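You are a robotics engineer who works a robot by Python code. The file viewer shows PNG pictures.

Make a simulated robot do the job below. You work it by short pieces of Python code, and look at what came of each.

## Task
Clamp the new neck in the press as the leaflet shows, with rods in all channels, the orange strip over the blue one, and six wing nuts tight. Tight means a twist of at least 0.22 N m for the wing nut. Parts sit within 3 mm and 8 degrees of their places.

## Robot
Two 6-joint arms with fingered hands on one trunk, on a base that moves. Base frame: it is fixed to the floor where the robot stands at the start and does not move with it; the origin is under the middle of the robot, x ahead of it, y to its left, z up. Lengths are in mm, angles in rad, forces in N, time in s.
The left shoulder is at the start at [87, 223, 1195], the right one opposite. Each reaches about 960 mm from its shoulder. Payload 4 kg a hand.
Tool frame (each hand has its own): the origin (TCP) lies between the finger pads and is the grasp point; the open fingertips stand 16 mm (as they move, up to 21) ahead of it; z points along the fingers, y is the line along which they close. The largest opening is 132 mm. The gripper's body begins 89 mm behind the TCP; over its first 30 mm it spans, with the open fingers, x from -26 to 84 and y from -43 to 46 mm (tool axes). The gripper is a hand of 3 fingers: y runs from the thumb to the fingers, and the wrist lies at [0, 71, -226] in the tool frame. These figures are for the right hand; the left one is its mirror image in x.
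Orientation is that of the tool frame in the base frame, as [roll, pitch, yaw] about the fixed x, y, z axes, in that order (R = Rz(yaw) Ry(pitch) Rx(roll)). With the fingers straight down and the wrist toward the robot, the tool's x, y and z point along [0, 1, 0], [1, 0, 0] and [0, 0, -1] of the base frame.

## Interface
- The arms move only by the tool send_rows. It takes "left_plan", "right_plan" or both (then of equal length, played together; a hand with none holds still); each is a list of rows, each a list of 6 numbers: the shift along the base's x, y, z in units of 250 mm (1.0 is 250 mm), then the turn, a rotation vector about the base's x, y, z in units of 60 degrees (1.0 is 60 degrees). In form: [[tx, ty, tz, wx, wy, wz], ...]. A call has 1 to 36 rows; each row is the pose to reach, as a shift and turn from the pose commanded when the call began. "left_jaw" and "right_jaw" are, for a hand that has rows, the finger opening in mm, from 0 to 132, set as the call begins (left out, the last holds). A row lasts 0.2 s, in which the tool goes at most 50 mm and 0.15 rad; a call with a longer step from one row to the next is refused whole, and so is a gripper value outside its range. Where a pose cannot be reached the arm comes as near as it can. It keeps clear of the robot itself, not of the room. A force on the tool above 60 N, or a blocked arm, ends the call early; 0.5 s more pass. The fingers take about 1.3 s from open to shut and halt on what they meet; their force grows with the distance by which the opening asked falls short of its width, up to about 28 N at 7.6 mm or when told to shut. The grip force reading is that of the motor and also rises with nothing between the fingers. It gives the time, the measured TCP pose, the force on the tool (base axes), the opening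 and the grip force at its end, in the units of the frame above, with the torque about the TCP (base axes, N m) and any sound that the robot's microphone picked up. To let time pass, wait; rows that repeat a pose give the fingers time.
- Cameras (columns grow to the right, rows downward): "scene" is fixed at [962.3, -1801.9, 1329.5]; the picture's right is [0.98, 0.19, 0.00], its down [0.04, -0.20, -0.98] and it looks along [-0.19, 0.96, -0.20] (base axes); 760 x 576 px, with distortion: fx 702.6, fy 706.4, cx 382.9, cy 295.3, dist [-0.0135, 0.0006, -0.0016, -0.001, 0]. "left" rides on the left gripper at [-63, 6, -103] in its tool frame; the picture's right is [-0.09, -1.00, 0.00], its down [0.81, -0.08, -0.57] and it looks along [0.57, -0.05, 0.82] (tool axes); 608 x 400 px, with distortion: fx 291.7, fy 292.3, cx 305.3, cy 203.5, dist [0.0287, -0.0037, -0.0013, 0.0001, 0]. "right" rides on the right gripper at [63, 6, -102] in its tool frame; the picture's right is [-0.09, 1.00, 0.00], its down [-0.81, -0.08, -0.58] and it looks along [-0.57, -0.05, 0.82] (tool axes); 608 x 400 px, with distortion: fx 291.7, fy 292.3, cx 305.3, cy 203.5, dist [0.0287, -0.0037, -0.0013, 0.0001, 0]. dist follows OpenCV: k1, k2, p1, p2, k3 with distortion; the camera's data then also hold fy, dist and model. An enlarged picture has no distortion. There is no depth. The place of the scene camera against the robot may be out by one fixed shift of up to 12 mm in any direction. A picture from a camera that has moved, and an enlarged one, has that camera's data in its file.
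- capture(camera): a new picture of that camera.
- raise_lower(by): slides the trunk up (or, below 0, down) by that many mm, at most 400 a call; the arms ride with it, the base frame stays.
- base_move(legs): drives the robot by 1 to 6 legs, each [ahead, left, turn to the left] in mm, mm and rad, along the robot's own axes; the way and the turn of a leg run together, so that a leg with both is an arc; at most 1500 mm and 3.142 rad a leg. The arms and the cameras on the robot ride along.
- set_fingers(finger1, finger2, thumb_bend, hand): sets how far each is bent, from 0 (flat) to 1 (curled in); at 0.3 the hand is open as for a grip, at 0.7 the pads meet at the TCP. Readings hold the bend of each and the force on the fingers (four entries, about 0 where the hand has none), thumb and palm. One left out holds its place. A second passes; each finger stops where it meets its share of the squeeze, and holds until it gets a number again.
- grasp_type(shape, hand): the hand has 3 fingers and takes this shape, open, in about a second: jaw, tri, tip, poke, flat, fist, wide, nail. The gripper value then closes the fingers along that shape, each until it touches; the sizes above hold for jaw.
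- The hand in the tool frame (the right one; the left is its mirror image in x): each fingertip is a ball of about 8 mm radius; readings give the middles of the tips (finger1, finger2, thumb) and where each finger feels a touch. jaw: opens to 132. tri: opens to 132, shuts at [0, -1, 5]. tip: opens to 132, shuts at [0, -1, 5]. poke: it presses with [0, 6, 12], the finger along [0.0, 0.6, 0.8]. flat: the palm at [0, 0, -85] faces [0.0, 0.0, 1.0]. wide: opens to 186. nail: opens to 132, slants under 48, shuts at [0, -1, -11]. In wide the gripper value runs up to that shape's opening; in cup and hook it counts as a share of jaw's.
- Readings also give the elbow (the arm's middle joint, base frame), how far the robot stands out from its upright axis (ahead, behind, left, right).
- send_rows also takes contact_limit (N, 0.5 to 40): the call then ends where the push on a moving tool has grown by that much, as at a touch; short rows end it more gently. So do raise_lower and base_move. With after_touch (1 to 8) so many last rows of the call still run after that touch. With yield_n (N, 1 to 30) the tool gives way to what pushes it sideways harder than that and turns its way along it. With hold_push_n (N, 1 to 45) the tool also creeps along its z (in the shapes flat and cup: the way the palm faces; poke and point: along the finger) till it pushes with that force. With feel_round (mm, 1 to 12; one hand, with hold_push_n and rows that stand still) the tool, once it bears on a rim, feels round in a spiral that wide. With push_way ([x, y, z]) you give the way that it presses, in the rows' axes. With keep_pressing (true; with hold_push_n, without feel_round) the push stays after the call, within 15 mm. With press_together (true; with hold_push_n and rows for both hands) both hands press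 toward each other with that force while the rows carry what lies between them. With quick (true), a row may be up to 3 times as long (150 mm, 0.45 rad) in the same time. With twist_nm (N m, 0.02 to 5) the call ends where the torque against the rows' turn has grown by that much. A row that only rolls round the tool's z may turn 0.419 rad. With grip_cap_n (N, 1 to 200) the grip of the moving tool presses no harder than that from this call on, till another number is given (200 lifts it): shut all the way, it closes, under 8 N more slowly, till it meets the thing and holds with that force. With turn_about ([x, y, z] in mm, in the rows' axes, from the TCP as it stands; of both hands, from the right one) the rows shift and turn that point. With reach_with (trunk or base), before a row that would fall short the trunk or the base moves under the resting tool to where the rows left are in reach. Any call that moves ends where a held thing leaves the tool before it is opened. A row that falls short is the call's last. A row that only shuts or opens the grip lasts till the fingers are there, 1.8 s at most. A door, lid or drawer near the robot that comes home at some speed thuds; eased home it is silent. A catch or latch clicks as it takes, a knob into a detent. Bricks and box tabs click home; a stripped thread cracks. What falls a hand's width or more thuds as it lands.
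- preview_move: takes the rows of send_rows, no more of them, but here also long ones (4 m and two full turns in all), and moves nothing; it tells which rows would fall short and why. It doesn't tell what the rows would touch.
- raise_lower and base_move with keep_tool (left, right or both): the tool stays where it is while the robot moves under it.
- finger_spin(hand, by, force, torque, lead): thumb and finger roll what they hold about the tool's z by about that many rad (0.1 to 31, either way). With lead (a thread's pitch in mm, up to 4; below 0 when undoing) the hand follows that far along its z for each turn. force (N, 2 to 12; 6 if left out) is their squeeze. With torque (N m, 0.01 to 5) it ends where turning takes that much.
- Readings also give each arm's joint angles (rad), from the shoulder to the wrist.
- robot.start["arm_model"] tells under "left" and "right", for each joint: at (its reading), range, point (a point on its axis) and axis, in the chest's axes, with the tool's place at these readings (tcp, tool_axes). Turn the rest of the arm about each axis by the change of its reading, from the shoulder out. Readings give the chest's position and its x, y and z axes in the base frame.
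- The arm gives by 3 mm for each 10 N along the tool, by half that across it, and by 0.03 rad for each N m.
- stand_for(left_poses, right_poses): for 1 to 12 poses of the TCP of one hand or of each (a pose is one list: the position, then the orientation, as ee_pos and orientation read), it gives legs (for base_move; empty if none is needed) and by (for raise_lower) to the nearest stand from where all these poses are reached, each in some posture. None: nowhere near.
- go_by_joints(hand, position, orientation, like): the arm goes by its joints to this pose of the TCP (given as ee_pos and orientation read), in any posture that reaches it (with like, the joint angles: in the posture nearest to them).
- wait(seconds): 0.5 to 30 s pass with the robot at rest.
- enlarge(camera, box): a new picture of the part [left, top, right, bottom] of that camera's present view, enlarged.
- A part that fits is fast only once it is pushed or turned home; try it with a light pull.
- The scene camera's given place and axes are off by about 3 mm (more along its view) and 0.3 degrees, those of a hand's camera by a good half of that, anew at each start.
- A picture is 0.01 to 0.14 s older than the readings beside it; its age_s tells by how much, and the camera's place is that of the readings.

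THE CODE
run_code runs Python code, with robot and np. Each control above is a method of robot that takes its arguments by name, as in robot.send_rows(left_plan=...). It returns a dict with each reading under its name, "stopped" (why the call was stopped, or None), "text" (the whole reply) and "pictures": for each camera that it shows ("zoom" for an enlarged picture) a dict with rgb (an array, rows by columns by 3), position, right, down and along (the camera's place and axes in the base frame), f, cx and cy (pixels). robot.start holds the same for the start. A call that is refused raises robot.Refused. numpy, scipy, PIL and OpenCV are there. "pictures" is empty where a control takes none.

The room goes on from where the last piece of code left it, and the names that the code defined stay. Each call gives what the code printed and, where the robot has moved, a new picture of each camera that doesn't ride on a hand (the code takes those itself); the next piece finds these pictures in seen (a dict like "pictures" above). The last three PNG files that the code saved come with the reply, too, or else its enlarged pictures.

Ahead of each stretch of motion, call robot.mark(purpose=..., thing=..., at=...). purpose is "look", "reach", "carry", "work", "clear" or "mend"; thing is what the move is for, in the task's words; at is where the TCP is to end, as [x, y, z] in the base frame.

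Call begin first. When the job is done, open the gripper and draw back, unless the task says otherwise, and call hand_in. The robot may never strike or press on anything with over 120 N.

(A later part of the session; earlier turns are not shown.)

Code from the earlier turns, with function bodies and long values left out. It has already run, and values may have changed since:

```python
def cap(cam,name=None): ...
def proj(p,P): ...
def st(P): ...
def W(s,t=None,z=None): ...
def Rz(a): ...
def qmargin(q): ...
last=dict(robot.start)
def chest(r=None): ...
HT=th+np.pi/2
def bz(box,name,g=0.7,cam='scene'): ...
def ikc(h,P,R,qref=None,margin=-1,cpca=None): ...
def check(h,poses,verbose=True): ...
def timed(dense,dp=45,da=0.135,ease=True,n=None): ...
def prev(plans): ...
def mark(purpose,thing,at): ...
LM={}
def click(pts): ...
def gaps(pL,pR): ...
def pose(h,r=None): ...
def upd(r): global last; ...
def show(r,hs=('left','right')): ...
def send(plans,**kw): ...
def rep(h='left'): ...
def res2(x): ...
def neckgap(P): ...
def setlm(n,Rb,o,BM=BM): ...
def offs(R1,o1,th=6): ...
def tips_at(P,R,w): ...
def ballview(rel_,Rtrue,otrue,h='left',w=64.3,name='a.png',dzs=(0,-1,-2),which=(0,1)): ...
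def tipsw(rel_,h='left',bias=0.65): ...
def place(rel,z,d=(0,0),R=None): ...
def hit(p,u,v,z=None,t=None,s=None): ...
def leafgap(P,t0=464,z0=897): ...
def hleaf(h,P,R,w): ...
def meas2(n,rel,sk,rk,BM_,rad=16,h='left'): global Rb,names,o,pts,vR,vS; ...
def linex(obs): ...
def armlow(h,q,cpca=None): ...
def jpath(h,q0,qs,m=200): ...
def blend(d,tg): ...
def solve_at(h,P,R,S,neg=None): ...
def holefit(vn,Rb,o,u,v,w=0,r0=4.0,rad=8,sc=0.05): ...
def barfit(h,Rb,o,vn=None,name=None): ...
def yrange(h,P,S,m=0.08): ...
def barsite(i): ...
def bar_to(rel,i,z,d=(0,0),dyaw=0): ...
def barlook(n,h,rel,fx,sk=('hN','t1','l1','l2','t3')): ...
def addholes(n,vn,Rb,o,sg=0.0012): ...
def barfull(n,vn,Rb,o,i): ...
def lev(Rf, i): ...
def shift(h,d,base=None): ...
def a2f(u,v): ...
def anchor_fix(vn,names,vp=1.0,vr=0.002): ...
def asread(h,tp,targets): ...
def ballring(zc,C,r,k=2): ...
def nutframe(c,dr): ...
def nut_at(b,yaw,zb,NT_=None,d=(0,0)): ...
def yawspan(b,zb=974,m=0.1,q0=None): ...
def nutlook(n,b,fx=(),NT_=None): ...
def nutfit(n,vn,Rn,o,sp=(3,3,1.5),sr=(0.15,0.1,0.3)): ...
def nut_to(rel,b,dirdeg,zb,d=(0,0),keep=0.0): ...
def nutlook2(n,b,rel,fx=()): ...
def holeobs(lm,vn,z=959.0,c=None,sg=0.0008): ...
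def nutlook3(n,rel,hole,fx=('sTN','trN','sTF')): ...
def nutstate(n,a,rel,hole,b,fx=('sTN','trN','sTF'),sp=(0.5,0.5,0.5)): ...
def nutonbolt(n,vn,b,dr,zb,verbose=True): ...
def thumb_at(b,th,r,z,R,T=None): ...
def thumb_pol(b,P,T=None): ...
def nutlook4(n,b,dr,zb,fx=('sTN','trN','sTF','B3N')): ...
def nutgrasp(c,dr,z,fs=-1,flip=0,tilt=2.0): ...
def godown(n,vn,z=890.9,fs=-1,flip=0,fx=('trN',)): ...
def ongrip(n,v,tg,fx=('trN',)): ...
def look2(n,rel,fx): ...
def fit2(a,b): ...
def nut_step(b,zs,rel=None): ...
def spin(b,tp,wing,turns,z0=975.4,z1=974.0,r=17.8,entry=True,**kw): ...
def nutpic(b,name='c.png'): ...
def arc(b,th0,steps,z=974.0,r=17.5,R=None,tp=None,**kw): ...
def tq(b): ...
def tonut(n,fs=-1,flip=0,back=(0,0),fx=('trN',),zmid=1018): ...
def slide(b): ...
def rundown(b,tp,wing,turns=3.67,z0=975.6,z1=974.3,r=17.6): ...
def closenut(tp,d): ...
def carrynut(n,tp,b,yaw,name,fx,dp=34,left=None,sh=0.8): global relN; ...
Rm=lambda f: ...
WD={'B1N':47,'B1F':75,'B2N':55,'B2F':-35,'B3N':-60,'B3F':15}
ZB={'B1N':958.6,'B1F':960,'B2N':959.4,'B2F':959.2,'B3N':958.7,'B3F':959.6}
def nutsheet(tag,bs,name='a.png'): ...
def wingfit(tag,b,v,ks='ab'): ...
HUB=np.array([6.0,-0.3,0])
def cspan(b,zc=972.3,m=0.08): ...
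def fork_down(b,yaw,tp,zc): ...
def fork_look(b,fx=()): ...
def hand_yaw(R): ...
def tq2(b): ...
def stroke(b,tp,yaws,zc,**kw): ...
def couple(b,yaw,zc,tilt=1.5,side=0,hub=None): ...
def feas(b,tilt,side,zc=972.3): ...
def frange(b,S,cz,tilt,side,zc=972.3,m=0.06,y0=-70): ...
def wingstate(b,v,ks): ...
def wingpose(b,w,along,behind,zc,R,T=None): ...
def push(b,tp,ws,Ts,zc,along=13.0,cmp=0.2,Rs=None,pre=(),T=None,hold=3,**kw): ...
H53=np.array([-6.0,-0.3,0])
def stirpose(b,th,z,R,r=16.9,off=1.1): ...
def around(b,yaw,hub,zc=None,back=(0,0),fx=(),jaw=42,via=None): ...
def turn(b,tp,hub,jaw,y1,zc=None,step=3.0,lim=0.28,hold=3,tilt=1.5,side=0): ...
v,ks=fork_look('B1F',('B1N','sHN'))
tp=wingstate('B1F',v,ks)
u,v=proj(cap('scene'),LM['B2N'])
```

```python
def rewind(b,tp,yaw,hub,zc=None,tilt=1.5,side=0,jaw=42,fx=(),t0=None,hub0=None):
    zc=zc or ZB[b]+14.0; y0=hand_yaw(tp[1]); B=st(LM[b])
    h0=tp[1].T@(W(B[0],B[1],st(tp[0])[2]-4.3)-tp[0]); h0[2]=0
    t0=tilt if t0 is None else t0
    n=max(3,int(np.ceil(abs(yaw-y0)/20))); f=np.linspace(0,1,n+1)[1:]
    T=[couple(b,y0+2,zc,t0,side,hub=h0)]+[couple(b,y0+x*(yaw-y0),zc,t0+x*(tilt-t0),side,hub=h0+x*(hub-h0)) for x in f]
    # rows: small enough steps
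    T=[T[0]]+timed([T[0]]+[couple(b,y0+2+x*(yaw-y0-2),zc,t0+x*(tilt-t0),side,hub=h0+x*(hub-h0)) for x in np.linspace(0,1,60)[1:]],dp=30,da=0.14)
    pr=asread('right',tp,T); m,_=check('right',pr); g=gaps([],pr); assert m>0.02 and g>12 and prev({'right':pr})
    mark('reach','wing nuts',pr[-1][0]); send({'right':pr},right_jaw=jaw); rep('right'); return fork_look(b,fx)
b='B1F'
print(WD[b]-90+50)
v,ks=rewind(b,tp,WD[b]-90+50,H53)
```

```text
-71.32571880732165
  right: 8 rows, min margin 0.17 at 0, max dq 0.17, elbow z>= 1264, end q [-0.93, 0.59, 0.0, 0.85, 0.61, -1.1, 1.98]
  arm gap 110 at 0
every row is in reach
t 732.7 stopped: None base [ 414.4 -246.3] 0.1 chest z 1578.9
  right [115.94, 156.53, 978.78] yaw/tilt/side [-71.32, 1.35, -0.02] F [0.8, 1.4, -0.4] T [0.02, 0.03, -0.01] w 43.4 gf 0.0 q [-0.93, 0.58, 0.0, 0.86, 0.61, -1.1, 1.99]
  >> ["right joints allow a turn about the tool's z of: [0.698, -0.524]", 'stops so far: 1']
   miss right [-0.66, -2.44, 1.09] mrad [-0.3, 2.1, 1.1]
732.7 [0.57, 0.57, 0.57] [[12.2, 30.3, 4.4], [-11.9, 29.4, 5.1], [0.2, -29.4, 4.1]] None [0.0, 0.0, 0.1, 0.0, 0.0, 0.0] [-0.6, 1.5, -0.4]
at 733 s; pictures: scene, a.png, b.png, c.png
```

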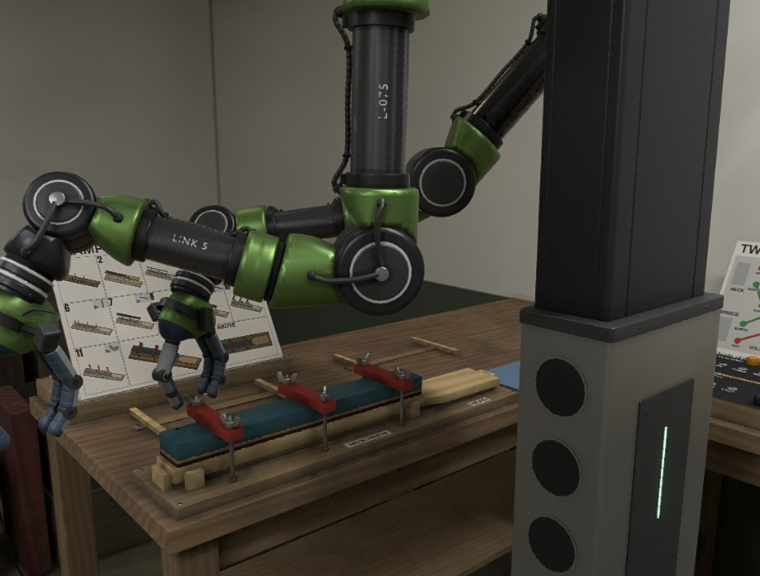

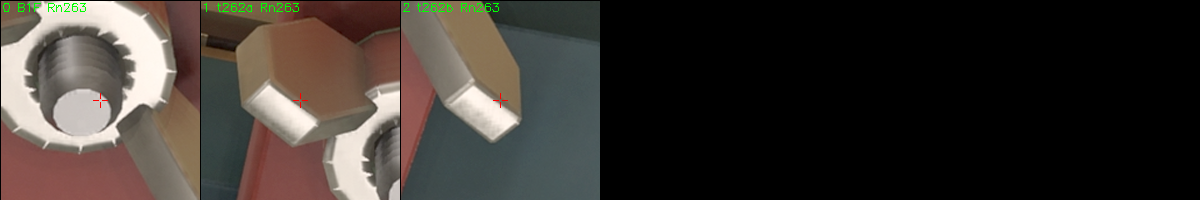

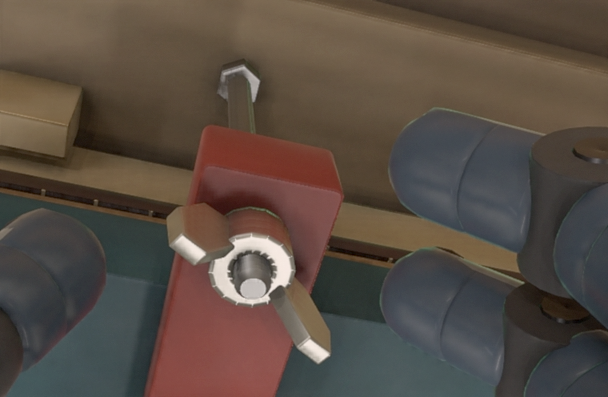

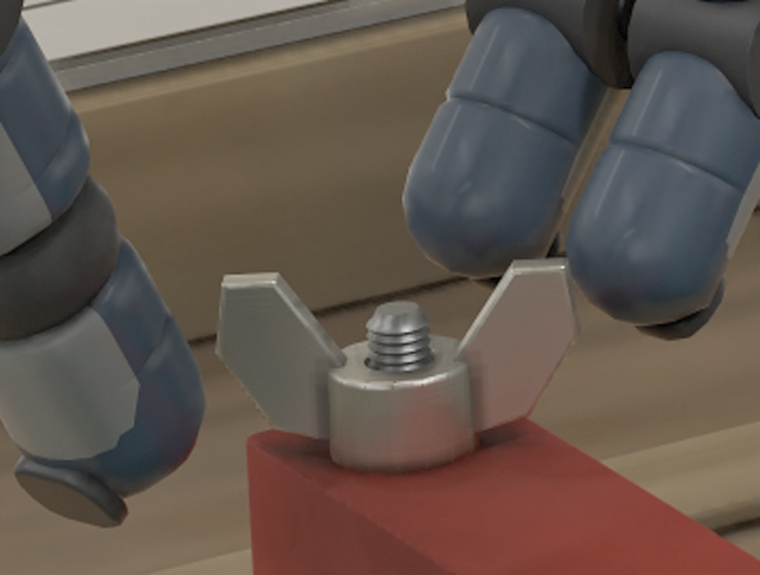

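```python
click([(82,112),(281,113),(484,110)]); tp=wingstate(b,v,ks)
T=turn(b,tp,H53,6,-111,lim=0.3)
bz([220,90,440,235],'b.png',cam='right'); nutpic(b,'c.png')
```

```text
B1F wings -30.6 base 959.86 res [0.0, -0.0, 0.0, 0.0, 0.2, -0.2] tcp [116.97, 157.49, 978.4] hub in tool [-5.9, 0.4, 0.0]
   finger1 along wing 5.9 behind it 34.5 h 14.9 
   finger2 along wing 23.6 behind it 18.2 h 14.2 
   thumb along wing 23.9 behind it 18.6 h 13.7 twist if alone -0.039
t 733.8 stopped: None base [ 414.4 -246.3] 0.2 chest z 1578.8
  right [116.29, 157.29, 976.01] yaw/tilt/side [-71.32, 1.45, 0.02] F [-2.3, -1.1, 0.5] T [-0.01, -0.07, 0.05] w 12.0 gf 24.6 q [-0.93, 0.58, 0.0, 0.86, 0.61, -1.1, 1.99]
  >> ["right joints allow a turn about the tool's z of: [0.698, -0.524]", 'stops so far: 1']
   miss right [-0.14, 0.44, -2.13] mrad [0.3, 0.0, 0.1]
733.8 [0.72, 0.69, 0.67] [[12.2, 5.1, 1.0], [-11.6, 11.5, 3.6], [0.2, -9.0, 0.8]] [[9.0, -2.1, 0.6], [-12.4, 6.2, 4.3], [2.1, -3.6, 2.4]] [0.7, 4.9, 0.0, 0.0, 8.6, 0.0] [-0.6, -2.5, 0.5]
  right: 17 rows, min margin 0.14 at 13, max dq 0.07, elbow z>= 1264, end q [-0.99, 0.48, 0.0, 1.03, 0.17, -0.85, 2.86]
t 737.9 stopped: None base [ 414.4 -246.3] 0.1 chest z 1578.9
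  right [120.98, 159.41, 978.48] yaw/tilt/side [-110.99, 1.49, 0.17] F [1.8, -0.2, 1.0] T [0.01, -0.0, 0.04] w 7.2 gf 1.8 q [-0.99, 0.48, 0.0, 1.03, 0.18, -0.86, 2.86]
  >> ["right joints allow a turn about the tool's z of: [0.0, -1.222]", 'stops so far: 1']
   miss right [0.61, 2.33, 2.47] mrad [-2.8, 0.3, 0.7]
737.9 [0.69, 0.67, 0.68] [[12.5, 8.9, 5.3], [-12.3, 13.2, 5.7], [0.1, -11.1, 3.2]] [None, [-15.0, 8.0, 6.1], [2.5, -7.5, 2.8]] [0.0, 2.2, 0.0, 0.0, 1.0, 0.0] [1.3, 1.3, 1.0]
   twist about bolt 0.026 yaw -111.0 touch radii [None, 10.4, 13.1] pad forces 0.0 1.0 net [1.8, -0.2, 1.0] []
   all pads [0.0, 2.2, 0.0, 0.0, 1.0, 0.0]
at 738 s; pictures: scene, b.png, c.png
```

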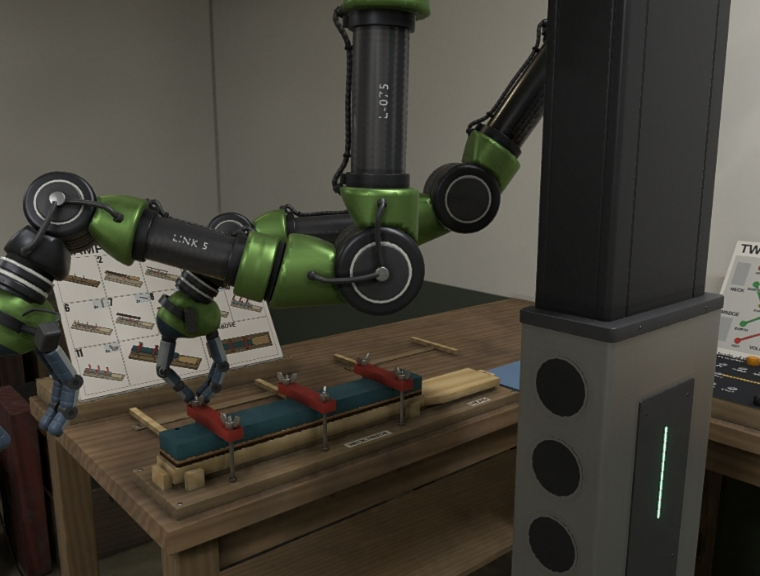

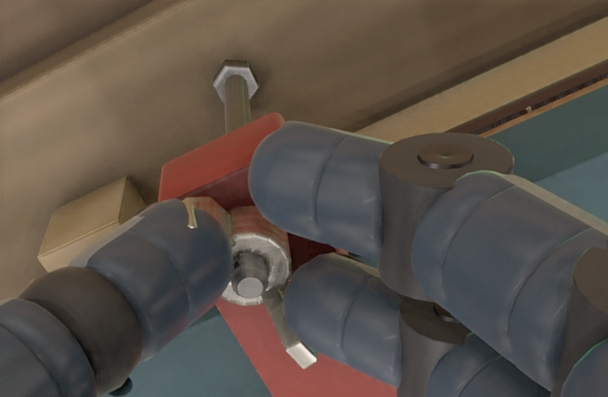

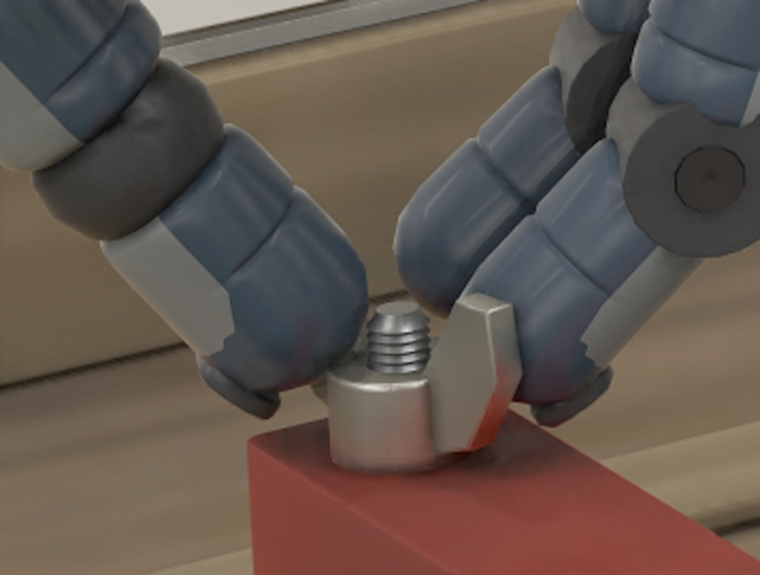

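```python
for cz in (1579,1550,1520,1490,1460):
    for tl,sd in ((1.5,0),(4,0),(7,0),(7,-5),(10,0)):
        print(cz,tl,sd,[ (bb,frange(bb,(414.4,-246.3),cz,tl,sd)) for bb in ('B1F','B1N')])
```

```text
1579 1.5 0 [('B1F', [-110, -25]), ('B1N', [-100, 35])]
1579 4 0 [('B1F', [-110, -20]), ('B1N', [-100, 160])]
1579 7 0 [('B1F', [-110, -15]), ('B1N', [-100, 160])]
1579 7 -5 [('B1F', [-110, 5]), ('B1N', [-100, 160])]
1579 10 0 [('B1F', [-110, 0]), ('B1N', [-100, 160])]
1550 1.5 0 [('B1F', [-110, -10]), ('B1N', [-100, 20])]
1550 4 0 [('B1F', [-110, -5]), ('B1N', [-100, 20])]
1550 7 0 [('B1F', [-110, 10]), ('B1N', [-100, 20])]
1550 7 -5 [('B1F', [-110, 25]), ('B1N', [-100, 20])]
1550 10 0 [('B1F', [-110, 40]), ('B1N', [-100, 25])]
1520 1.5 0 [('B1F', [-110, 5]), ('B1N', [-100, 5])]
1520 4 0 [('B1F', [-110, 20]), ('B1N', [-100, 5])]
1520 7 0 [('B1F', [-110, 55]), ('B1N', [-100, 5])]
1520 7 -5 [('B1F', [-110, 50]), ('B1N', [-100, 10])]
1520 10 0 [('B1F', [-110, 35]), ('B1N', [-100, 10])]
1490 1.5 0 [('B1F', [-110, 10]), ('B1N', [-100, -5])]
1490 4 0 [('B1F', [-110, 5]), ('B1N', [-100, -5])]
1490 7 0 [('B1F', [-110, 5]), ('B1N', [-100, -5])]
1490 7 -5 [('B1F', [-110, 5]), ('B1N', [-100, 0])]
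1490 10 0 [('B1F', [-110, 5]), ('B1N', [-100, -5])]
1460 1.5 0 [('B1F', [-110, -10]), ('B1N', [-100, -15])]
1460 4 0 [('B1F', [-110, -10]), ('B1N', [-100, -15])]
1460 7 0 [('B1F', [-110, -10]), ('B1N', [-100, -15])]
1460 7 -5 [('B1F', [-110, -5]), ('B1N', [-100, -10])]
1460 10 0 [('B1F', [-110, -10]), ('B1N', [-100, -10])]
at 738 s; pictures: none, as the robot has not moved
```

```python
import time
def frange2(b,S,cz,tilt,hd=0,side=0,zc=973,m=0.06,y0=-60,stp=10):
    c=(W(S[0],S[1],cz),Rz(HT+np.deg2rad(hd))); q0=ikc('right',*couple(b,y0,zc,tilt,side),np.array([-0.9,0.4,0,1.2,0.45,-1.1,2.2]),cpca=c); out=[]
    if q0 is None or qmargin(q0)<m: return None
    for sg in (-1,1):
        q=q0; y=y0
        while abs(y-y0)<230:
            q2=ikc('right',*couple(b,y+sg*stp,zc,tilt,side),q,cpca=c)
            if q2 is None or np.abs(q2-q).max()>0.8 or qmargin(q2)<m or q2[3]<0.35: break
            q=q2; y+=sg*stp
        out.append(y)
    return out
t0=time.time(); FR={}
# the range depends only on the nut's place against the base: map it once
B0=st(LM['B1N'])
for cz in (1585,1550,1515):
    print('chest',cz)
    for dt in (290,320,350,380,400,420,450,480,520,560,600):
        row=[]
        for ds in (-440,-400,-360,-320,-280,-240,-200,-160,-120,-80,-40,0):
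            r_=frange2('B1N',(B0[0]-ds,B0[1]-dt),cz,6); FR[cz,ds,dt]=r_; row.append('   -    ' if r_ is None else '%4d/%3d'%tuple(r_))
        print(dt,' '.join(row))
        if time.time()-t0>100: break
print(time.time()-t0)
```

```text
chest 1585
290    -        -     -100/-30 -100/ 20 -100/ 40 -100/ 10 -100/  0 -100/-10 -110/-10 -110/-20 -110/-20 -120/-30
320    -        -     -100/-40 -100/  0 -100/170 -100/ 20 -100/  0 -110/-10 -110/-10 -110/-20 -120/-20 -120/-30
350    -        -     -100/-60 -100/-20 -100/ 40 -110/ 20 -110/  0 -110/-10 -110/-10 -120/-20 -120/-30 -130/-30
380    -        -        -     -110/-40 -110/ 10 -110/170 -110/ 10 -110/-10 -120/-20 -120/-20 -120/-30 -130/-40
400    -        -        -     -110/-50 -110/-10 -110/170 -110/ 10 -120/-10 -120/-10 -120/-20 -130/-30 -130/-40
420    -        -        -     -110/-60 -110/-20 -110/ 20 -110/ 20 -120/  0 -120/-10 -120/-20 -130/-30 -130/-40
450    -        -        -        -     -110/-50 -110/-10 -120/170 -120/  0 -120/-10 -130/-20 -130/-30 -130/-40
480    -        -        -        -        -     -120/-40 -120/  0 -120/170 -130/  0 -130/-20 -130/-30 -140/-30
520    -        -        -        -        -        -     -120/-40 -130/-10 -130/170 -130/-10 -130/-20 -140/-30
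560    -        -        -        -        -        -        -     -130/-50 -130/-20 -130/ 20 -140/ 10 -140/-20
600    -        -        -        -        -        -        -        -     -130/-60 -140/-40 -140/-20 -140/170
chest 1550
290    -     -100/-50 -100/  0 -100/170 -100/ 10 -100/  0 -100/-10 -100/-20 -110/-20 -110/-30 -110/-30 -120/-40
320    -     -100/-60 -100/-20 -100/ 40 -100/ 10 -100/  0 -100/-10 -110/-20 -110/-20 -110/-30 -120/-30 -120/-40
350    -        -     -100/-30 -100/ 10 -100/ 20 -110/  0 -110/-10 -110/-20 -110/-30 -120/-30 -120/-40 -130/-40
380    -        -     -100/-50 -100/-10 -110/170 -110/  0 -110/-10 -110/-20 -120/-30 -120/-30 -120/-40 -130/-40
400    -        -     -110/-60 -110/-20 -110/ 20 -110/ 10 -110/-10 -110/-20 -120/-30 -120/-30 -130/-40 -130/-50
420    -        -        -     -110/-40 -110/  0 -110/ 20 -110/-10 -120/-20 -120/-30 -120/-30 -130/-40 -130/-50
450    -        -        -     -110/-60 -110/-20 -110/ 30 -120/  0 -120/-20 -120/-30 -130/-30 -130/-40 -130/-50
480    -        -        -        -     -110/-50 -120/-10 -120/170 -120/-10 -120/-20 -130/-30 -130/-40 -140/-50
520    -        -        -        -        -     -120/-50 -120/-10 -120/170 -130/-10 -130/-30 -130/-40 -140/-40
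560    -        -        -        -        -        -     -120/-50 -130/-30 -130/ 20 -130/-10 -140/-30 -140/-40
600    -        -        -        -        -        -        -     -130/-60 -130/-40 -140/-20 -140/170 -140/-20
chest 1515
290    -      -90/-20  -90/ 30 -100/ 10 -100/  0 -100/-10 -100/-20 -100/-20 -110/-30 -110/-40 -110/-40 -120/-50
320    -     -100/-40 -100/ 10 -100/ 10 -100/  0 -100/-10 -100/-20 -110/-30 -110/-30 -110/-40 -120/-40 -120/-50
350    -     -100/-60 -100/-10 -100/ 60 -100/  0 -100/-10 -110/-20 -110/-30 -110/-30 -120/-40 -120/-50 -120/-50
380    -        -     -100/-30 -100/ 20 -110/  0 -110/-10 -110/-20 -110/-30 -120/-40 -120/-40 -120/-50 -130/-50
400    -        -     -100/-40 -110/  0 -110/ 10 -110/-10 -110/-20 -110/-30 -120/-40 -120/-40 -120/-50 -130/-50
420    -        -     -110/-60 -110/-20 -110/ 40 -110/-10 -110/-20 -120/-30 -120/-40 -120/-40 -130/-50 -130/-60
450    -        -        -     -110/-40 -110/  0 -110/  0 -120/-20 -120/-30 -120/-40 -120/-40 -130/-50 -130/-60
480    -        -        -     -110/-60 -110/-30 -120/ 20 -120/-10 -120/-20 -120/-30 -130/-40 -130/-50 -140/-60
520    -        -        -        -     -120/-60 -120/-30 -120/ 20 -120/-20 -130/-30 -130/-40 -130/-50 -140/-50
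560    -        -        -        -        -     -120/-60 -120/-30 -130/  0 -130/-20 -130/-30 -140/-40 -140/-50
600    -        -        -        -        -        -        -     -130/-50 -130/-20 -130/-10 -140/-30 -140/-40
4.699993848800659
at 738 s; pictures: none, as the robot has not moved
```

```python
LG=[(t_,s_) for t_ in range(-8,9,2) for s_ in range(-8,9,2) if np.hypot(t_,s_)<=8.3]
def leanplan(b,S,cz,ys,hd=0,zc=973,c=None,verbose=False):
    c=c or (W(S[0],S[1],cz),Rz(HT+np.deg2rad(hd))); i0=int(np.argmin(np.abs(np.array(ys)+60)))
    Mg=np.full((len(ys),len(LG)),-1.); Q={}
    for j,(t_,s_) in enumerate(LG):
        q0=ikc('right',*couple(b,ys[i0],zc,t_,s_,hub=HUB),np.array([-0.9,0.4,0,1.2,0.45,-1.1,2.0]),cpca=c)
        if q0 is not None: Q[i0,j]=q0; Mg[i0,j]=min(qmargin(q0),(q0[3]-0.3))
    for rng_ in (range(i0+1,len(ys)),range(i0-1,-1,-1)):
        ip=i0
        for i in rng_:
            if Mg[ip].max()<-0.5: break
            qb=Q[ip,int(np.argmax(Mg[ip]))]
            for j,(t_,s_) in enumerate(LG):
                q=ikc('right',*couple(b,ys[i],zc,t_,s_,hub=HUB),qb,cpca=c)
                if q is not None and np.abs(q-qb).max()<1.0: Q[i,j]=q; Mg[i,j]=min(qmargin(q),(q[3]-0.3))
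            ip=i
    return Mg,Q
ys=list(range(-110,91,20)); t0=time.time()
for bb in ('B1F','B1N'):
  for cz in (1585,1560,1540,1520):
    Mg,Q=leanplan(bb,(414.4,-246.3),cz,ys)
    print(bb,cz,[(y,round(Mg[i].max(),2),LG[int(np.argmax(Mg[i]))]) for i,y in enumerate(ys)])
print(time.time()-t0)
print(st(np.array(last['left_elbow'])))
```

```text
B1F 1585 [(-110, np.float64(0.26), (-2, 8)), (-90, np.float64(0.77), (-8, 2)), (-70, np.float64(0.77), (-2, -8)), (-50, np.float64(0.65), (0, -8)), (-30, np.float64(0.5), (2, -8)), (-10, np.float64(0.25), (2, -8)), (10, np.float64(-1.0), (-8, -2)), (30, np.float64(-1.0), (-8, -2)), (50, np.float64(-1.0), (-8, -2)), (70, np.float64(-1.0), (-8, -2)), (90, np.float64(-1.0), (-8, -2))]
B1F 1560 [(-110, np.float64(0.22), (-4, 6)), (-90, np.float64(0.71), (-8, 2)), (-70, np.float64(0.86), (-2, -8)), (-50, np.float64(0.7), (2, -8)), (-30, np.float64(0.51), (2, -8)), (-10, np.float64(0.37), (6, -4)), (10, np.float64(0.19), (8, -2)), (30, np.float64(-1.0), (-8, -2)), (50, np.float64(-1.0), (-8, -2)), (70, np.float64(-1.0), (-8, -2)), (90, np.float64(-1.0), (-8, -2))]
B1F 1540 [(-110, np.float64(0.2), (-4, 6)), (-90, np.float64(0.67), (-8, 2)), (-70, np.float64(0.86), (-2, -8)), (-50, np.float64(0.66), (-2, -8)), (-30, np.float64(0.46), (2, -8)), (-10, np.float64(0.32), (8, 2)), (10, np.float64(0.22), (8, 0)), (30, np.float64(0.17), (8, -2)), (50, np.float64(-1.0), (-8, -2)), (70, np.float64(-1.0), (-8, -2)), (90, np.float64(-1.0), (-8, -2))]
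B1F 1520 [(-110, np.float64(0.18), (-6, 4)), (-90, np.float64(0.63), (-8, 2)), (-70, np.float64(0.81), (-2, -8)), (-50, np.float64(0.61), (-2, -8)), (-30, np.float64(0.41), (2, -8)), (-10, np.float64(0.26), (6, 4)), (10, np.float64(0.17), (6, 2)), (30, np.float64(0.12), (6, 0)), (50, np.float64(0.08), (8, 2)), (70, np.float64(0.11), (8, -2)), (90, np.float64(0.14), (8, 0))]
B1N 1585 [(-110, np.float64(0.0), (-2, 8)), (-90, np.float64(0.52), (-8, 2)), (-70, np.float64(0.84), (-8, 2)), (-50, np.float64(0.8), (-2, -8)), (-30, np.float64(0.58), (2, -8)), (-10, np.float64(0.39), (2, -8)), (10, np.float64(0.26), (4, 4)), (30, np.float64(0.19), (4, 2)), (50, np.float64(0.15), (4, -2)), (70, np.float64(0.14), (6, -4)), (90, np.float64(0.18), (6, -2))]
B1N 1560 [(-110, np.float64(-0.02), (-2, 8)), (-90, np.float64(0.48), (-8, 2)), (-70, np.float64(0.84), (-8, 2)), (-50, np.float64(0.74), (-2, -8)), (-30, np.float64(0.52), (2, -8)), (-10, np.float64(0.32), (2, -8)), (10, np.float64(0.19), (2, 8)), (30, np.float64(0.12), (-2, 0)), (50, np.float64(0.08), (2, 6)), (70, np.float64(0.08), (2, -4)), (90, np.float64(0.1), (2, -2))]
B1N 1540 [(-110, np.float64(-0.03), (-2, 8)), (-90, np.float64(0.44), (-8, 2)), (-70, np.float64(0.83), (-8, 0)), (-50, np.float64(0.69), (-2, -8)), (-30, np.float64(0.47), (2, -8)), (-10, np.float64(0.28), (2, -8)), (10, np.float64(0.12), (-2, 8)), (30, np.float64(0.06), (-4, 2)), (50, np.float64(0.04), (0, 8)), (70, np.float64(0.02), (0, -8)), (90, np.float64(0.05), (0, -4))]
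B1N 1520 [(-110, np.float64(-0.05), (-2, 8)), (-90, np.float64(0.42), (-8, 2)), (-70, np.float64(0.81), (-8, -2)), (-50, np.float64(0.64), (-2, -8)), (-30, np.float64(0.43), (2, -8)), (-10, np.float64(0.23), (2, -8)), (10, np.float64(0.06), (8, -2)), (30, np.float64(0.02), (-8, 0)), (50, np.float64(-0.03), (-4, 2)), (70, np.float64(-0.06), (-2, -8)), (90, np.float64(0.0), (-2, -6))]
5.364765167236328
[ 201.9 -168.4 1200.9]
at 738 s; pictures: none, as the robot has not moved
```

```python
b='B1F'; WD[b]=-80.0
tp=couple(b,-111,ZB[b]+13.6,hub=H53)
v,ks=rewind(b,tp,-35,HUB*0,tilt=6,t0=1.5,jaw=44)
r=robot.raise_lower(by=-60,keep_tool='right'); upd(r); show(r); cp,ca=chest(); rep('right')
v,ks=fork_look(b)
```

```text
right: 12 rows, min margin 0.20 at 0, max dq 0.18, elbow z>= 1266, end q [-0.94, 0.77, 0.0, 0.53, 0.61, -1.36, 1.41]
  arm gap 118 at 0
every row is in reach
t 740.9 stopped: None base [ 414.4 -246.3] 0.2 chest z 1578.9
  right [118.26, 150.91, 978.35] yaw/tilt/side [-35.4, 5.9, -0.16] F [-0.7, -0.1, -0.1] T [0.01, -0.02, 0.0] w 43.5 gf 0.1 q [-0.95, 0.75, 0.0, 0.58, 0.61, -1.37, 1.43]
  >> ["right joints allow a turn about the tool's z of: [1.222, -0.175]", 'stops so far: 1']
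   miss right [-0.13, -2.6, -0.5] mrad [2.0, 5.6, -6.7]
740.9 [0.57, 0.56, 0.57] [[11.5, 30.1, 5.6], [-12.0, 29.6, 5.9], [-0.3, -31.0, 3.8]] None [0.0, 0.0, 0.1, 0.0, 0.1, 0.0] [-0.4, -0.6, -0.1]
t 742.5 stopped: None base [ 414.4 -246.3] 0.2 chest z 1523.3
  left [-145.52, 9.23, 980.19] yaw/tilt/side [-82.09, 1.71, 0.01] F [-0.0, -0.1, 0.4] T [-0.0, -0.01, -0.02] w 36.3 gf 0.0 q [0.99, -0.12, 0.0, 1.98, -0.43, -1.35, -2.44]
  right [118.86, 152.75, 979.49] yaw/tilt/side [-34.85, 5.9, -0.02] F [-0.2, -0.3, -0.3] T [-0.01, 0.02, 0.0] w 43.5 gf 0.0 q [-0.95, 0.68, 0.0, 0.88, 0.59, -1.57, 1.55]
  >> ['stops so far: 1']
742.5 [0.57, 0.56, 0.57] [[11.5, 30.1, 5.6], [-12.0, 29.6, 5.9], [-0.3, -31.0, 3.8]] None [0.1, 0.0, 0.0, 0.0, 0.0, 0.1] [0.1, -0.3, -0.3]
at 742 s; pictures: scene, a.png, b.png, c.png
```

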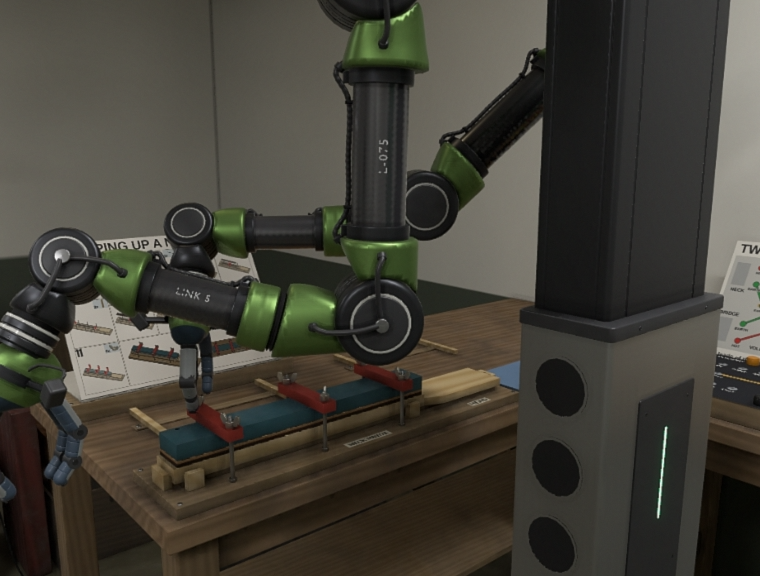

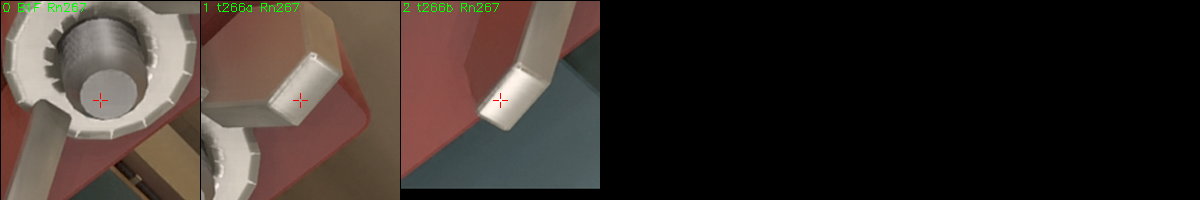

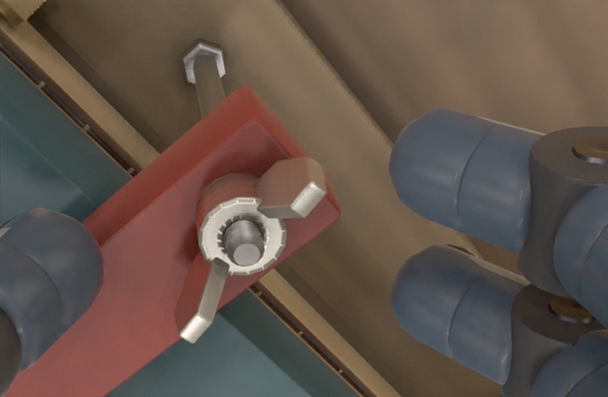

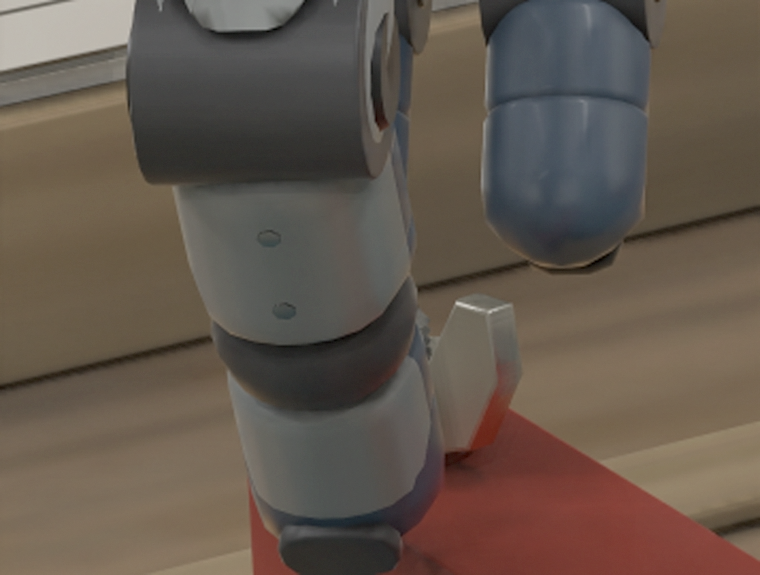

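```python
click([(109,94),(306,89),(513,97)]); tp=wingstate(b,v,ks)
y=WD[b]+180-90+20; print(y)
v,ks=rewind(b,tp,y,HUB,zc=ZB[b]+15.2,tilt=6,t0=6,jaw=44)
```

```text
B1F wings -78.3 base 959.85 res [-0.3, 0.4, 0.1, -0.2, 0.0, -0.1] tcp [118.88, 151.92, 979.38] hub in tool [-0.2, 0.3, 0.0]
   finger1 along wing 29.3 behind it -13.9 h 17.0 
   finger2 along wing 11.9 behind it -29.7 h 16.7 
   thumb along wing 21.2 behind it -22.3 h 12.6 twist if alone 0.000
31.67485954053484
  right: 11 rows, min margin 0.13 at 9, max dq 0.13, elbow z>= 1257, end q [-0.98, 0.93, 0.0, 0.41, 0.25, -1.88, 0.44]
  arm gap 117 at 10
every row is in reach
t 745.9 stopped: None base [ 414.4 -246.3] 0.2 chest z 1520.7
  right [124.96, 155.05, 977.82] yaw/tilt/side [31.2, 6.04, -0.01] F [0.8, -0.5, -0.4] T [0.01, -0.01, 0.02] w 43.8 gf 0.0 q [-0.98, 0.9, 0.0, 0.46, 0.25, -1.9, 0.46]
  >> ["right joints allow a turn about the tool's z of: [2.443, -0.175]", 'stops so far: 1']
   miss right [0.57, -0.87, -1.66] mrad [0.3, 0.0, -8.6]
745.9 [0.57, 0.56, 0.57] [[11.5, 30.1, 5.6], [-12.0, 29.6, 5.9], [-0.3, -31.0, 3.8]] None [0.0, 0.0, 0.0, 0.0, 0.0, 0.1] [0.9, 0.3, -0.4]
at 746 s; pictures: scene, a.png, b.png, c.png
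```

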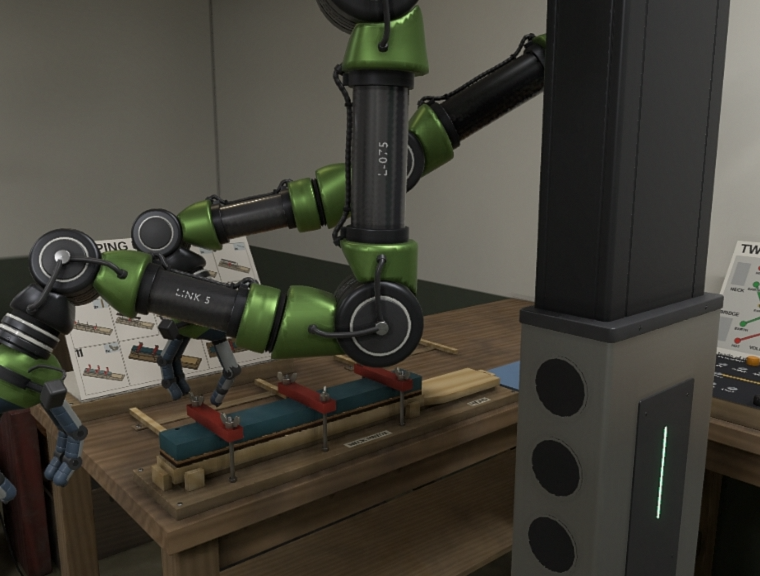

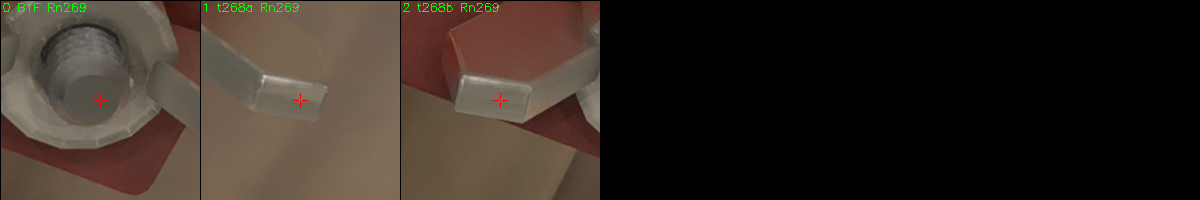

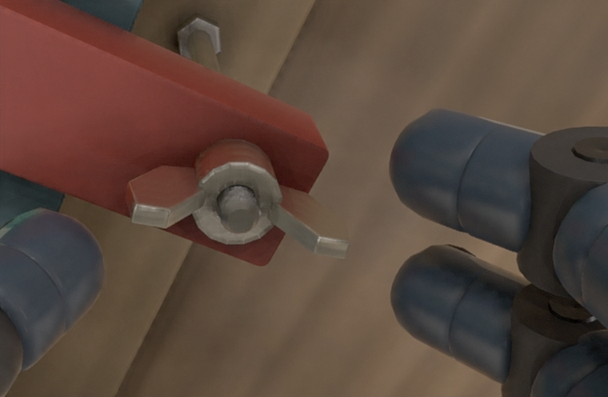

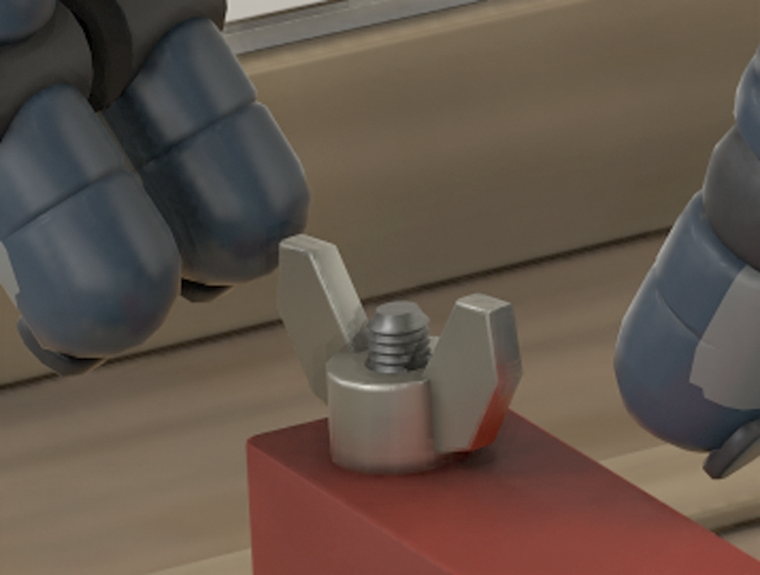

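```python
def turn2(b,tp,hub,jaw,y1,zc=None,step=5.0,lim=0.3,hold=2,tl=lambda y:1.5,sd=lambda y:0,slow=None):
    zc=zc or ZB[b]+13.6; y0=hand_yaw(tp[1]); cpl=lambda y: couple(b,y,zc,tl(y),sd(y),hub=hub); c0=cpl(y0)
    mark('work','wing nuts',cpl(y1)[0])
    if jaw is not None: send({'right':asread('right',tp,[c0]*2)},right_jaw=jaw,grip_cap_n=200); rep('right'); tp=c0
    n=min(36-hold,int(np.ceil((y0-y1)/step))); pr=asread('right',tp,[cpl(y) for y in list(np.linspace(y0,y1,n+1)[1:])+[y1]*hold]); m,_=check('right',pr); assert m>0.02
    r=send({'right':pr},twist_nm=lim); rep('right'); T=tq2(b); print('   all pads',last['right_finger forces'])
    y=hand_yaw(pose('right')[1]); WD[b]=y+90-(9 if hub[0]>0 else 57)
    bz([220,90,440,235],'b.png',cam='right'); nutpic(b,'c.png')
    return cpl(y),T
click([(95,99),(291,98),(493,98)]); tp=wingstate(b,v,ks)
TL=lambda y: float(np.interp(y,[-5,31],[1.5,6]))
tp,T=turn2(b,tp,HUB,12,-111,tl=TL)
```

```text
B1F wings -78.4 base 959.79 res [0.5, 0.1, 0.2, -0.0, -0.6, -0.1] tcp [124.75, 155.45, 978.08] hub in tool [6.5, -0.0, -0.0]
   finger1 along wing 27.1 behind it 15.0 h 15.9 
   finger2 along wing 34.5 behind it -7.3 h 15.6 
   thumb along wing 26.3 behind it 16.6 h 11.2 twist if alone 0.007
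t 746.8 stopped: None base [ 414.4 -246.3] 0.2 chest z 1520.7
  right [125.19, 154.98, 977.75] yaw/tilt/side [31.2, 6.0, 0.02] F [-0.3, -0.6, -0.2] T [-0.02, -0.02, 0.05] w 15.6 gf 10.5 q [-0.98, 0.9, 0.0, 0.46, 0.25, -1.9, 0.46]
  >> ["right joints allow a turn about the tool's z of: [2.443, -0.175]", 'stops so far: 1']
   miss right [0.55, 0.34, 0.25] mrad [0.5, -0.3, -0.1]
746.8 [0.68, 0.68, 0.67] [[12.3, 12.7, 3.1], [-11.7, 12.1, 2.8], [-0.3, -11.2, 1.6]] [[5.1, 9.9, 2.7], None, [7.2, -7.4, 2.8]] [0.4, 0.0, 0.0, 0.0, 1.0, 0.1] [0.3, -0.6, -0.2]
  right: 31 rows, min margin 0.08 at 28, max dq 0.11, elbow z>= 1200, end q [-1.01, 0.45, 0.0, 1.25, 0.14, -1.04, 2.92]
t 753.3 stopped: None base [ 414.4 -246.3] 0.1 chest z 1520.4
  right [117.7, 146.23, 978.52] yaw/tilt/side [-110.63, 1.75, 0.23] F [1.4, 4.0, 1.6] T [0.02, -0.01, 0.1] w 12.4 gf 0.4 q [-1.01, 0.46, 0.0, 1.25, 0.14, -1.05, 2.92]
  >> ["right joints allow a turn about the tool's z of: [0.0, -1.745]", 'stops so far: 1']
   miss right [-0.3, -0.1, 0.77] mrad [-4.8, -2.9, 6.7]
753.3 [0.68, 0.67, 0.66] [[12.2, 12.3, 4.0], [-11.7, 13.6, 5.2], [-0.5, -13.8, 3.5]] [[6.4, 12.1, 3.7], None, [5.4, -15.1, 2.1]] [5.9, 0.0, 0.1, 0.0, 2.3, 0.1] [-2.3, 3.6, 1.6]
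   twist about bolt 0.102 yaw -110.6 touch radii [12.9, None, 14.4] pad forces 5.9 2.3 net [1.4, 4.0, 1.6] []
   all pads [5.9, 0.0, 0.1, 0.0, 2.3, 0.1]
at 753 s; pictures: scene, b.png, c.png
```

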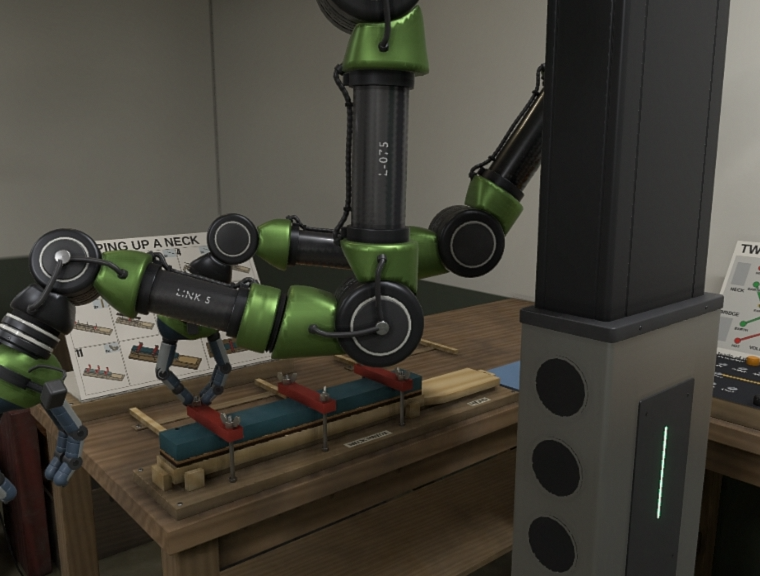

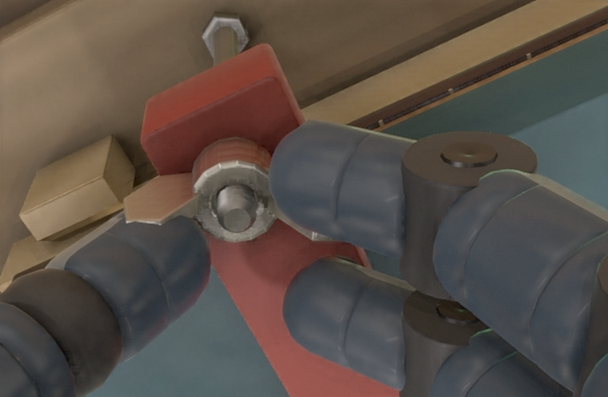

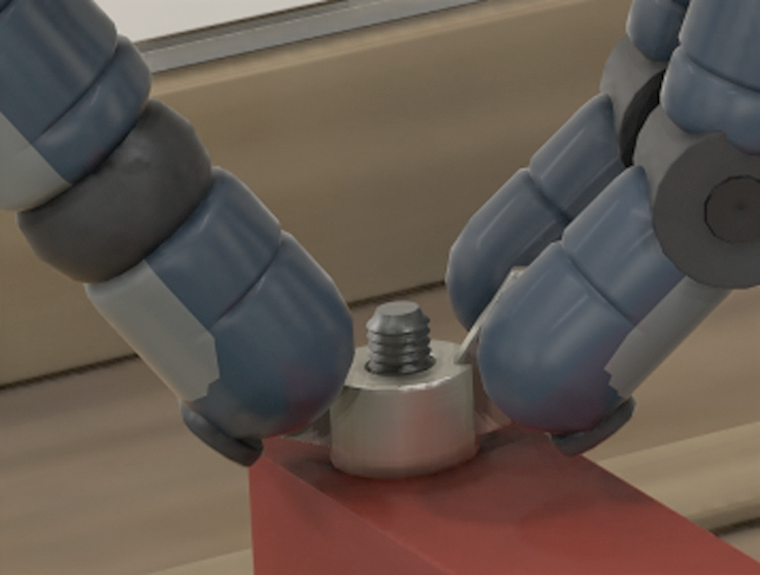

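```python
def rewind2(b,tp,yaw,hub,zc=None,tl=lambda y:1.5,sd=lambda y:0,jaw=44,fx=(),look=True):
    zc=zc or ZB[b]+14.6; y0=hand_yaw(tp[1]); B=st(LM[b])
    h0=tp[1].T@(W(B[0],B[1],st(tp[0])[2]-4.3)-tp[0]); h0[2]=0
    D=[couple(b,y0+2+x*(yaw-y0-2),zc+0.12*(tl(y0+x*(yaw-y0))-1.5),tl(y0+x*(yaw-y0)),sd(y0+x*(yaw-y0)),hub=h0+x*(hub-h0)) for x in np.linspace(0,1,80)]
    T=[D[0]]+timed(D,dp=30,da=0.14)
    pr=asread('right',tp,T); m,_=check('right',pr); g=gaps([],pr); assert m>0.02 and g>12 and prev({'right':pr})
    mark('reach','wing nuts',pr[-1][0]); send({'right':pr},right_jaw=jaw); rep('right')
    return fork_look(b,fx) if look else T[-1]
tp=rewind2(b,tp,WD[b]-90+49,H53,zc=ZB[b]+14,look=False)
tp,T=turn2(b,tp,H53,5,-111)
if last['stopped'] is None:
    v,ks=rewind2(b,tp,WD[b]+180-90+20,HUB,tl=TL)
```

```text
right: 8 rows, min margin 0.13 at 0, max dq 0.15, elbow z>= 1200, end q [-0.93, 0.55, 0.0, 1.09, 0.57, -1.28, 2.1]
  arm gap 114 at 0
every row is in reach
t 755.4 stopped: None base [ 414.4 -246.3] 0.2 chest z 1519.3
  right [117.17, 157.25, 978.56] yaw/tilt/side [-70.62, 1.53, 0.16] F [0.4, -0.3, -0.2] T [0.0, 0.0, 0.0] w 43.6 gf 0.0 q [-0.93, 0.55, 0.0, 1.09, 0.57, -1.27, 2.1]
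  >> ["right joints allow a turn about the tool's z of: [0.698, -1.047]", 'stops so far: 1']
   miss right [-0.66, -0.39, -0.36] mrad [-0.2, 3.9, 0.1]
755.4 [0.56, 0.57, 0.57] [[12.0, 31.2, 4.6], [-12.6, 29.9, 4.4], [0.4, -31.1, 4.2]] None [0.0, 0.0, 0.0, 0.1, 0.1, 0.1] [0.5, 0.1, -0.2]
t 756.9 stopped: None base [ 414.4 -246.4] 0.2 chest z 1519.3
  right [116.75, 155.77, 977.41] yaw/tilt/side [-70.55, 1.53, 0.02] F [-0.3, -3.5, -0.2] T [0.01, 0.12, 0.1] w 10.1 gf 24.1 q [-0.93, 0.55, 0.0, 1.09, 0.57, -1.27, 2.1]
  >> ["right joints allow a turn about the tool's z of: [0.698, -1.047]", 'stops so far: 1']
   miss right [-0.42, -1.48, -0.75] mrad [2.2, 0.8, 1.3]
756.9 [0.73, 0.69, 0.68] [[12.5, 4.5, 1.4], [-11.3, 11.4, 3.9], [-0.1, -5.6, 0.1]] [[10.0, -2.6, 1.0], [-12.2, 4.8, 4.3], [1.1, -3.7, 5.0]] [6.7, 9.1, 0.0, 0.0, 19.6, 0.0] [2.6, -2.4, -0.2]
  right: 11 rows, min margin 0.10 at 8, max dq 0.10, elbow z>= 1200, end q [-0.99, 0.46, 0.0, 1.24, 0.15, -1.04, 2.9]
t 759.5 stopped: None base [ 414.4 -246.3] 0.2 chest z 1520.0
  right [119.34, 155.03, 979.14] yaw/tilt/side [-110.93, 1.74, 0.15] F [-2.2, -4.0, 1.2] T [0.03, -0.0, 0.14] w 8.4 gf 13.5 q [-1.0, 0.46, 0.0, 1.24, 0.15, -1.05, 2.9]
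  >> ["right joints allow a turn about the tool's z of: [0.0, -1.745]", 'stops so far: 1']
   miss right [-1.55, -0.55, 1.73] mrad [-3.3, -2.7, -0.2]
759.5 [0.72, 0.68, 0.68] [[12.1, 5.1, 2.3], [-11.9, 11.7, 4.0], [-0.6, -8.4, 2.0]] [None, [-14.1, 5.8, 3.8], [5.3, -4.5, 3.4]] [0.3, 5.0, 0.0, 0.0, 9.9, 0.0] [1.8, -4.2, 1.2]
   twist about bolt 0.146 yaw -110.9 touch radii [None, 12.3, 9.7] pad forces 0.3 9.9 net [-2.2, -4.0, 1.2] []
   all pads [0.3, 5.0, 0.0, 0.0, 9.9, 0.0]
  right: 21 rows, min margin 0.12 at 20, max dq 0.16, elbow z>= 1204, end q [-0.99, 0.92, 0.0, 0.44, 0.24, -1.89, 0.44]
  arm gap 113 at 20
every row is in reach
t 764.2 stopped: None base [ 414.4 -246.3] 0.2 chest z 1519.8
  right [124.29, 154.32, 978.24] yaw/tilt/side [31.69, 5.82, 0.02] F [0.4, -0.2, 0.0] T [0.04, 0.01, -0.01] w 43.6 gf 0.1 q [-0.98, 0.92, 0.0, 0.44, 0.25, -1.9, 0.45]
  >> ["right joints allow a turn about the tool's z of: [2.443, -0.175]", 'stops so far: 1']
   miss right [2.1, 1.76, -2.44] mrad [-7.4, -1.9, -6.4]
764.2 [0.57, 0.57, 0.57] [[11.6, 29.5, 5.7], [-12.0, 30.6, 4.5], [-0.6, -30.7, 4.5]] None [0.1, 0.1, 0.0, 0.0, 0.0, 0.1] [0.4, 0.2, 0.0]
at 764 s; pictures: scene, a.png, b.png, c.png
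```

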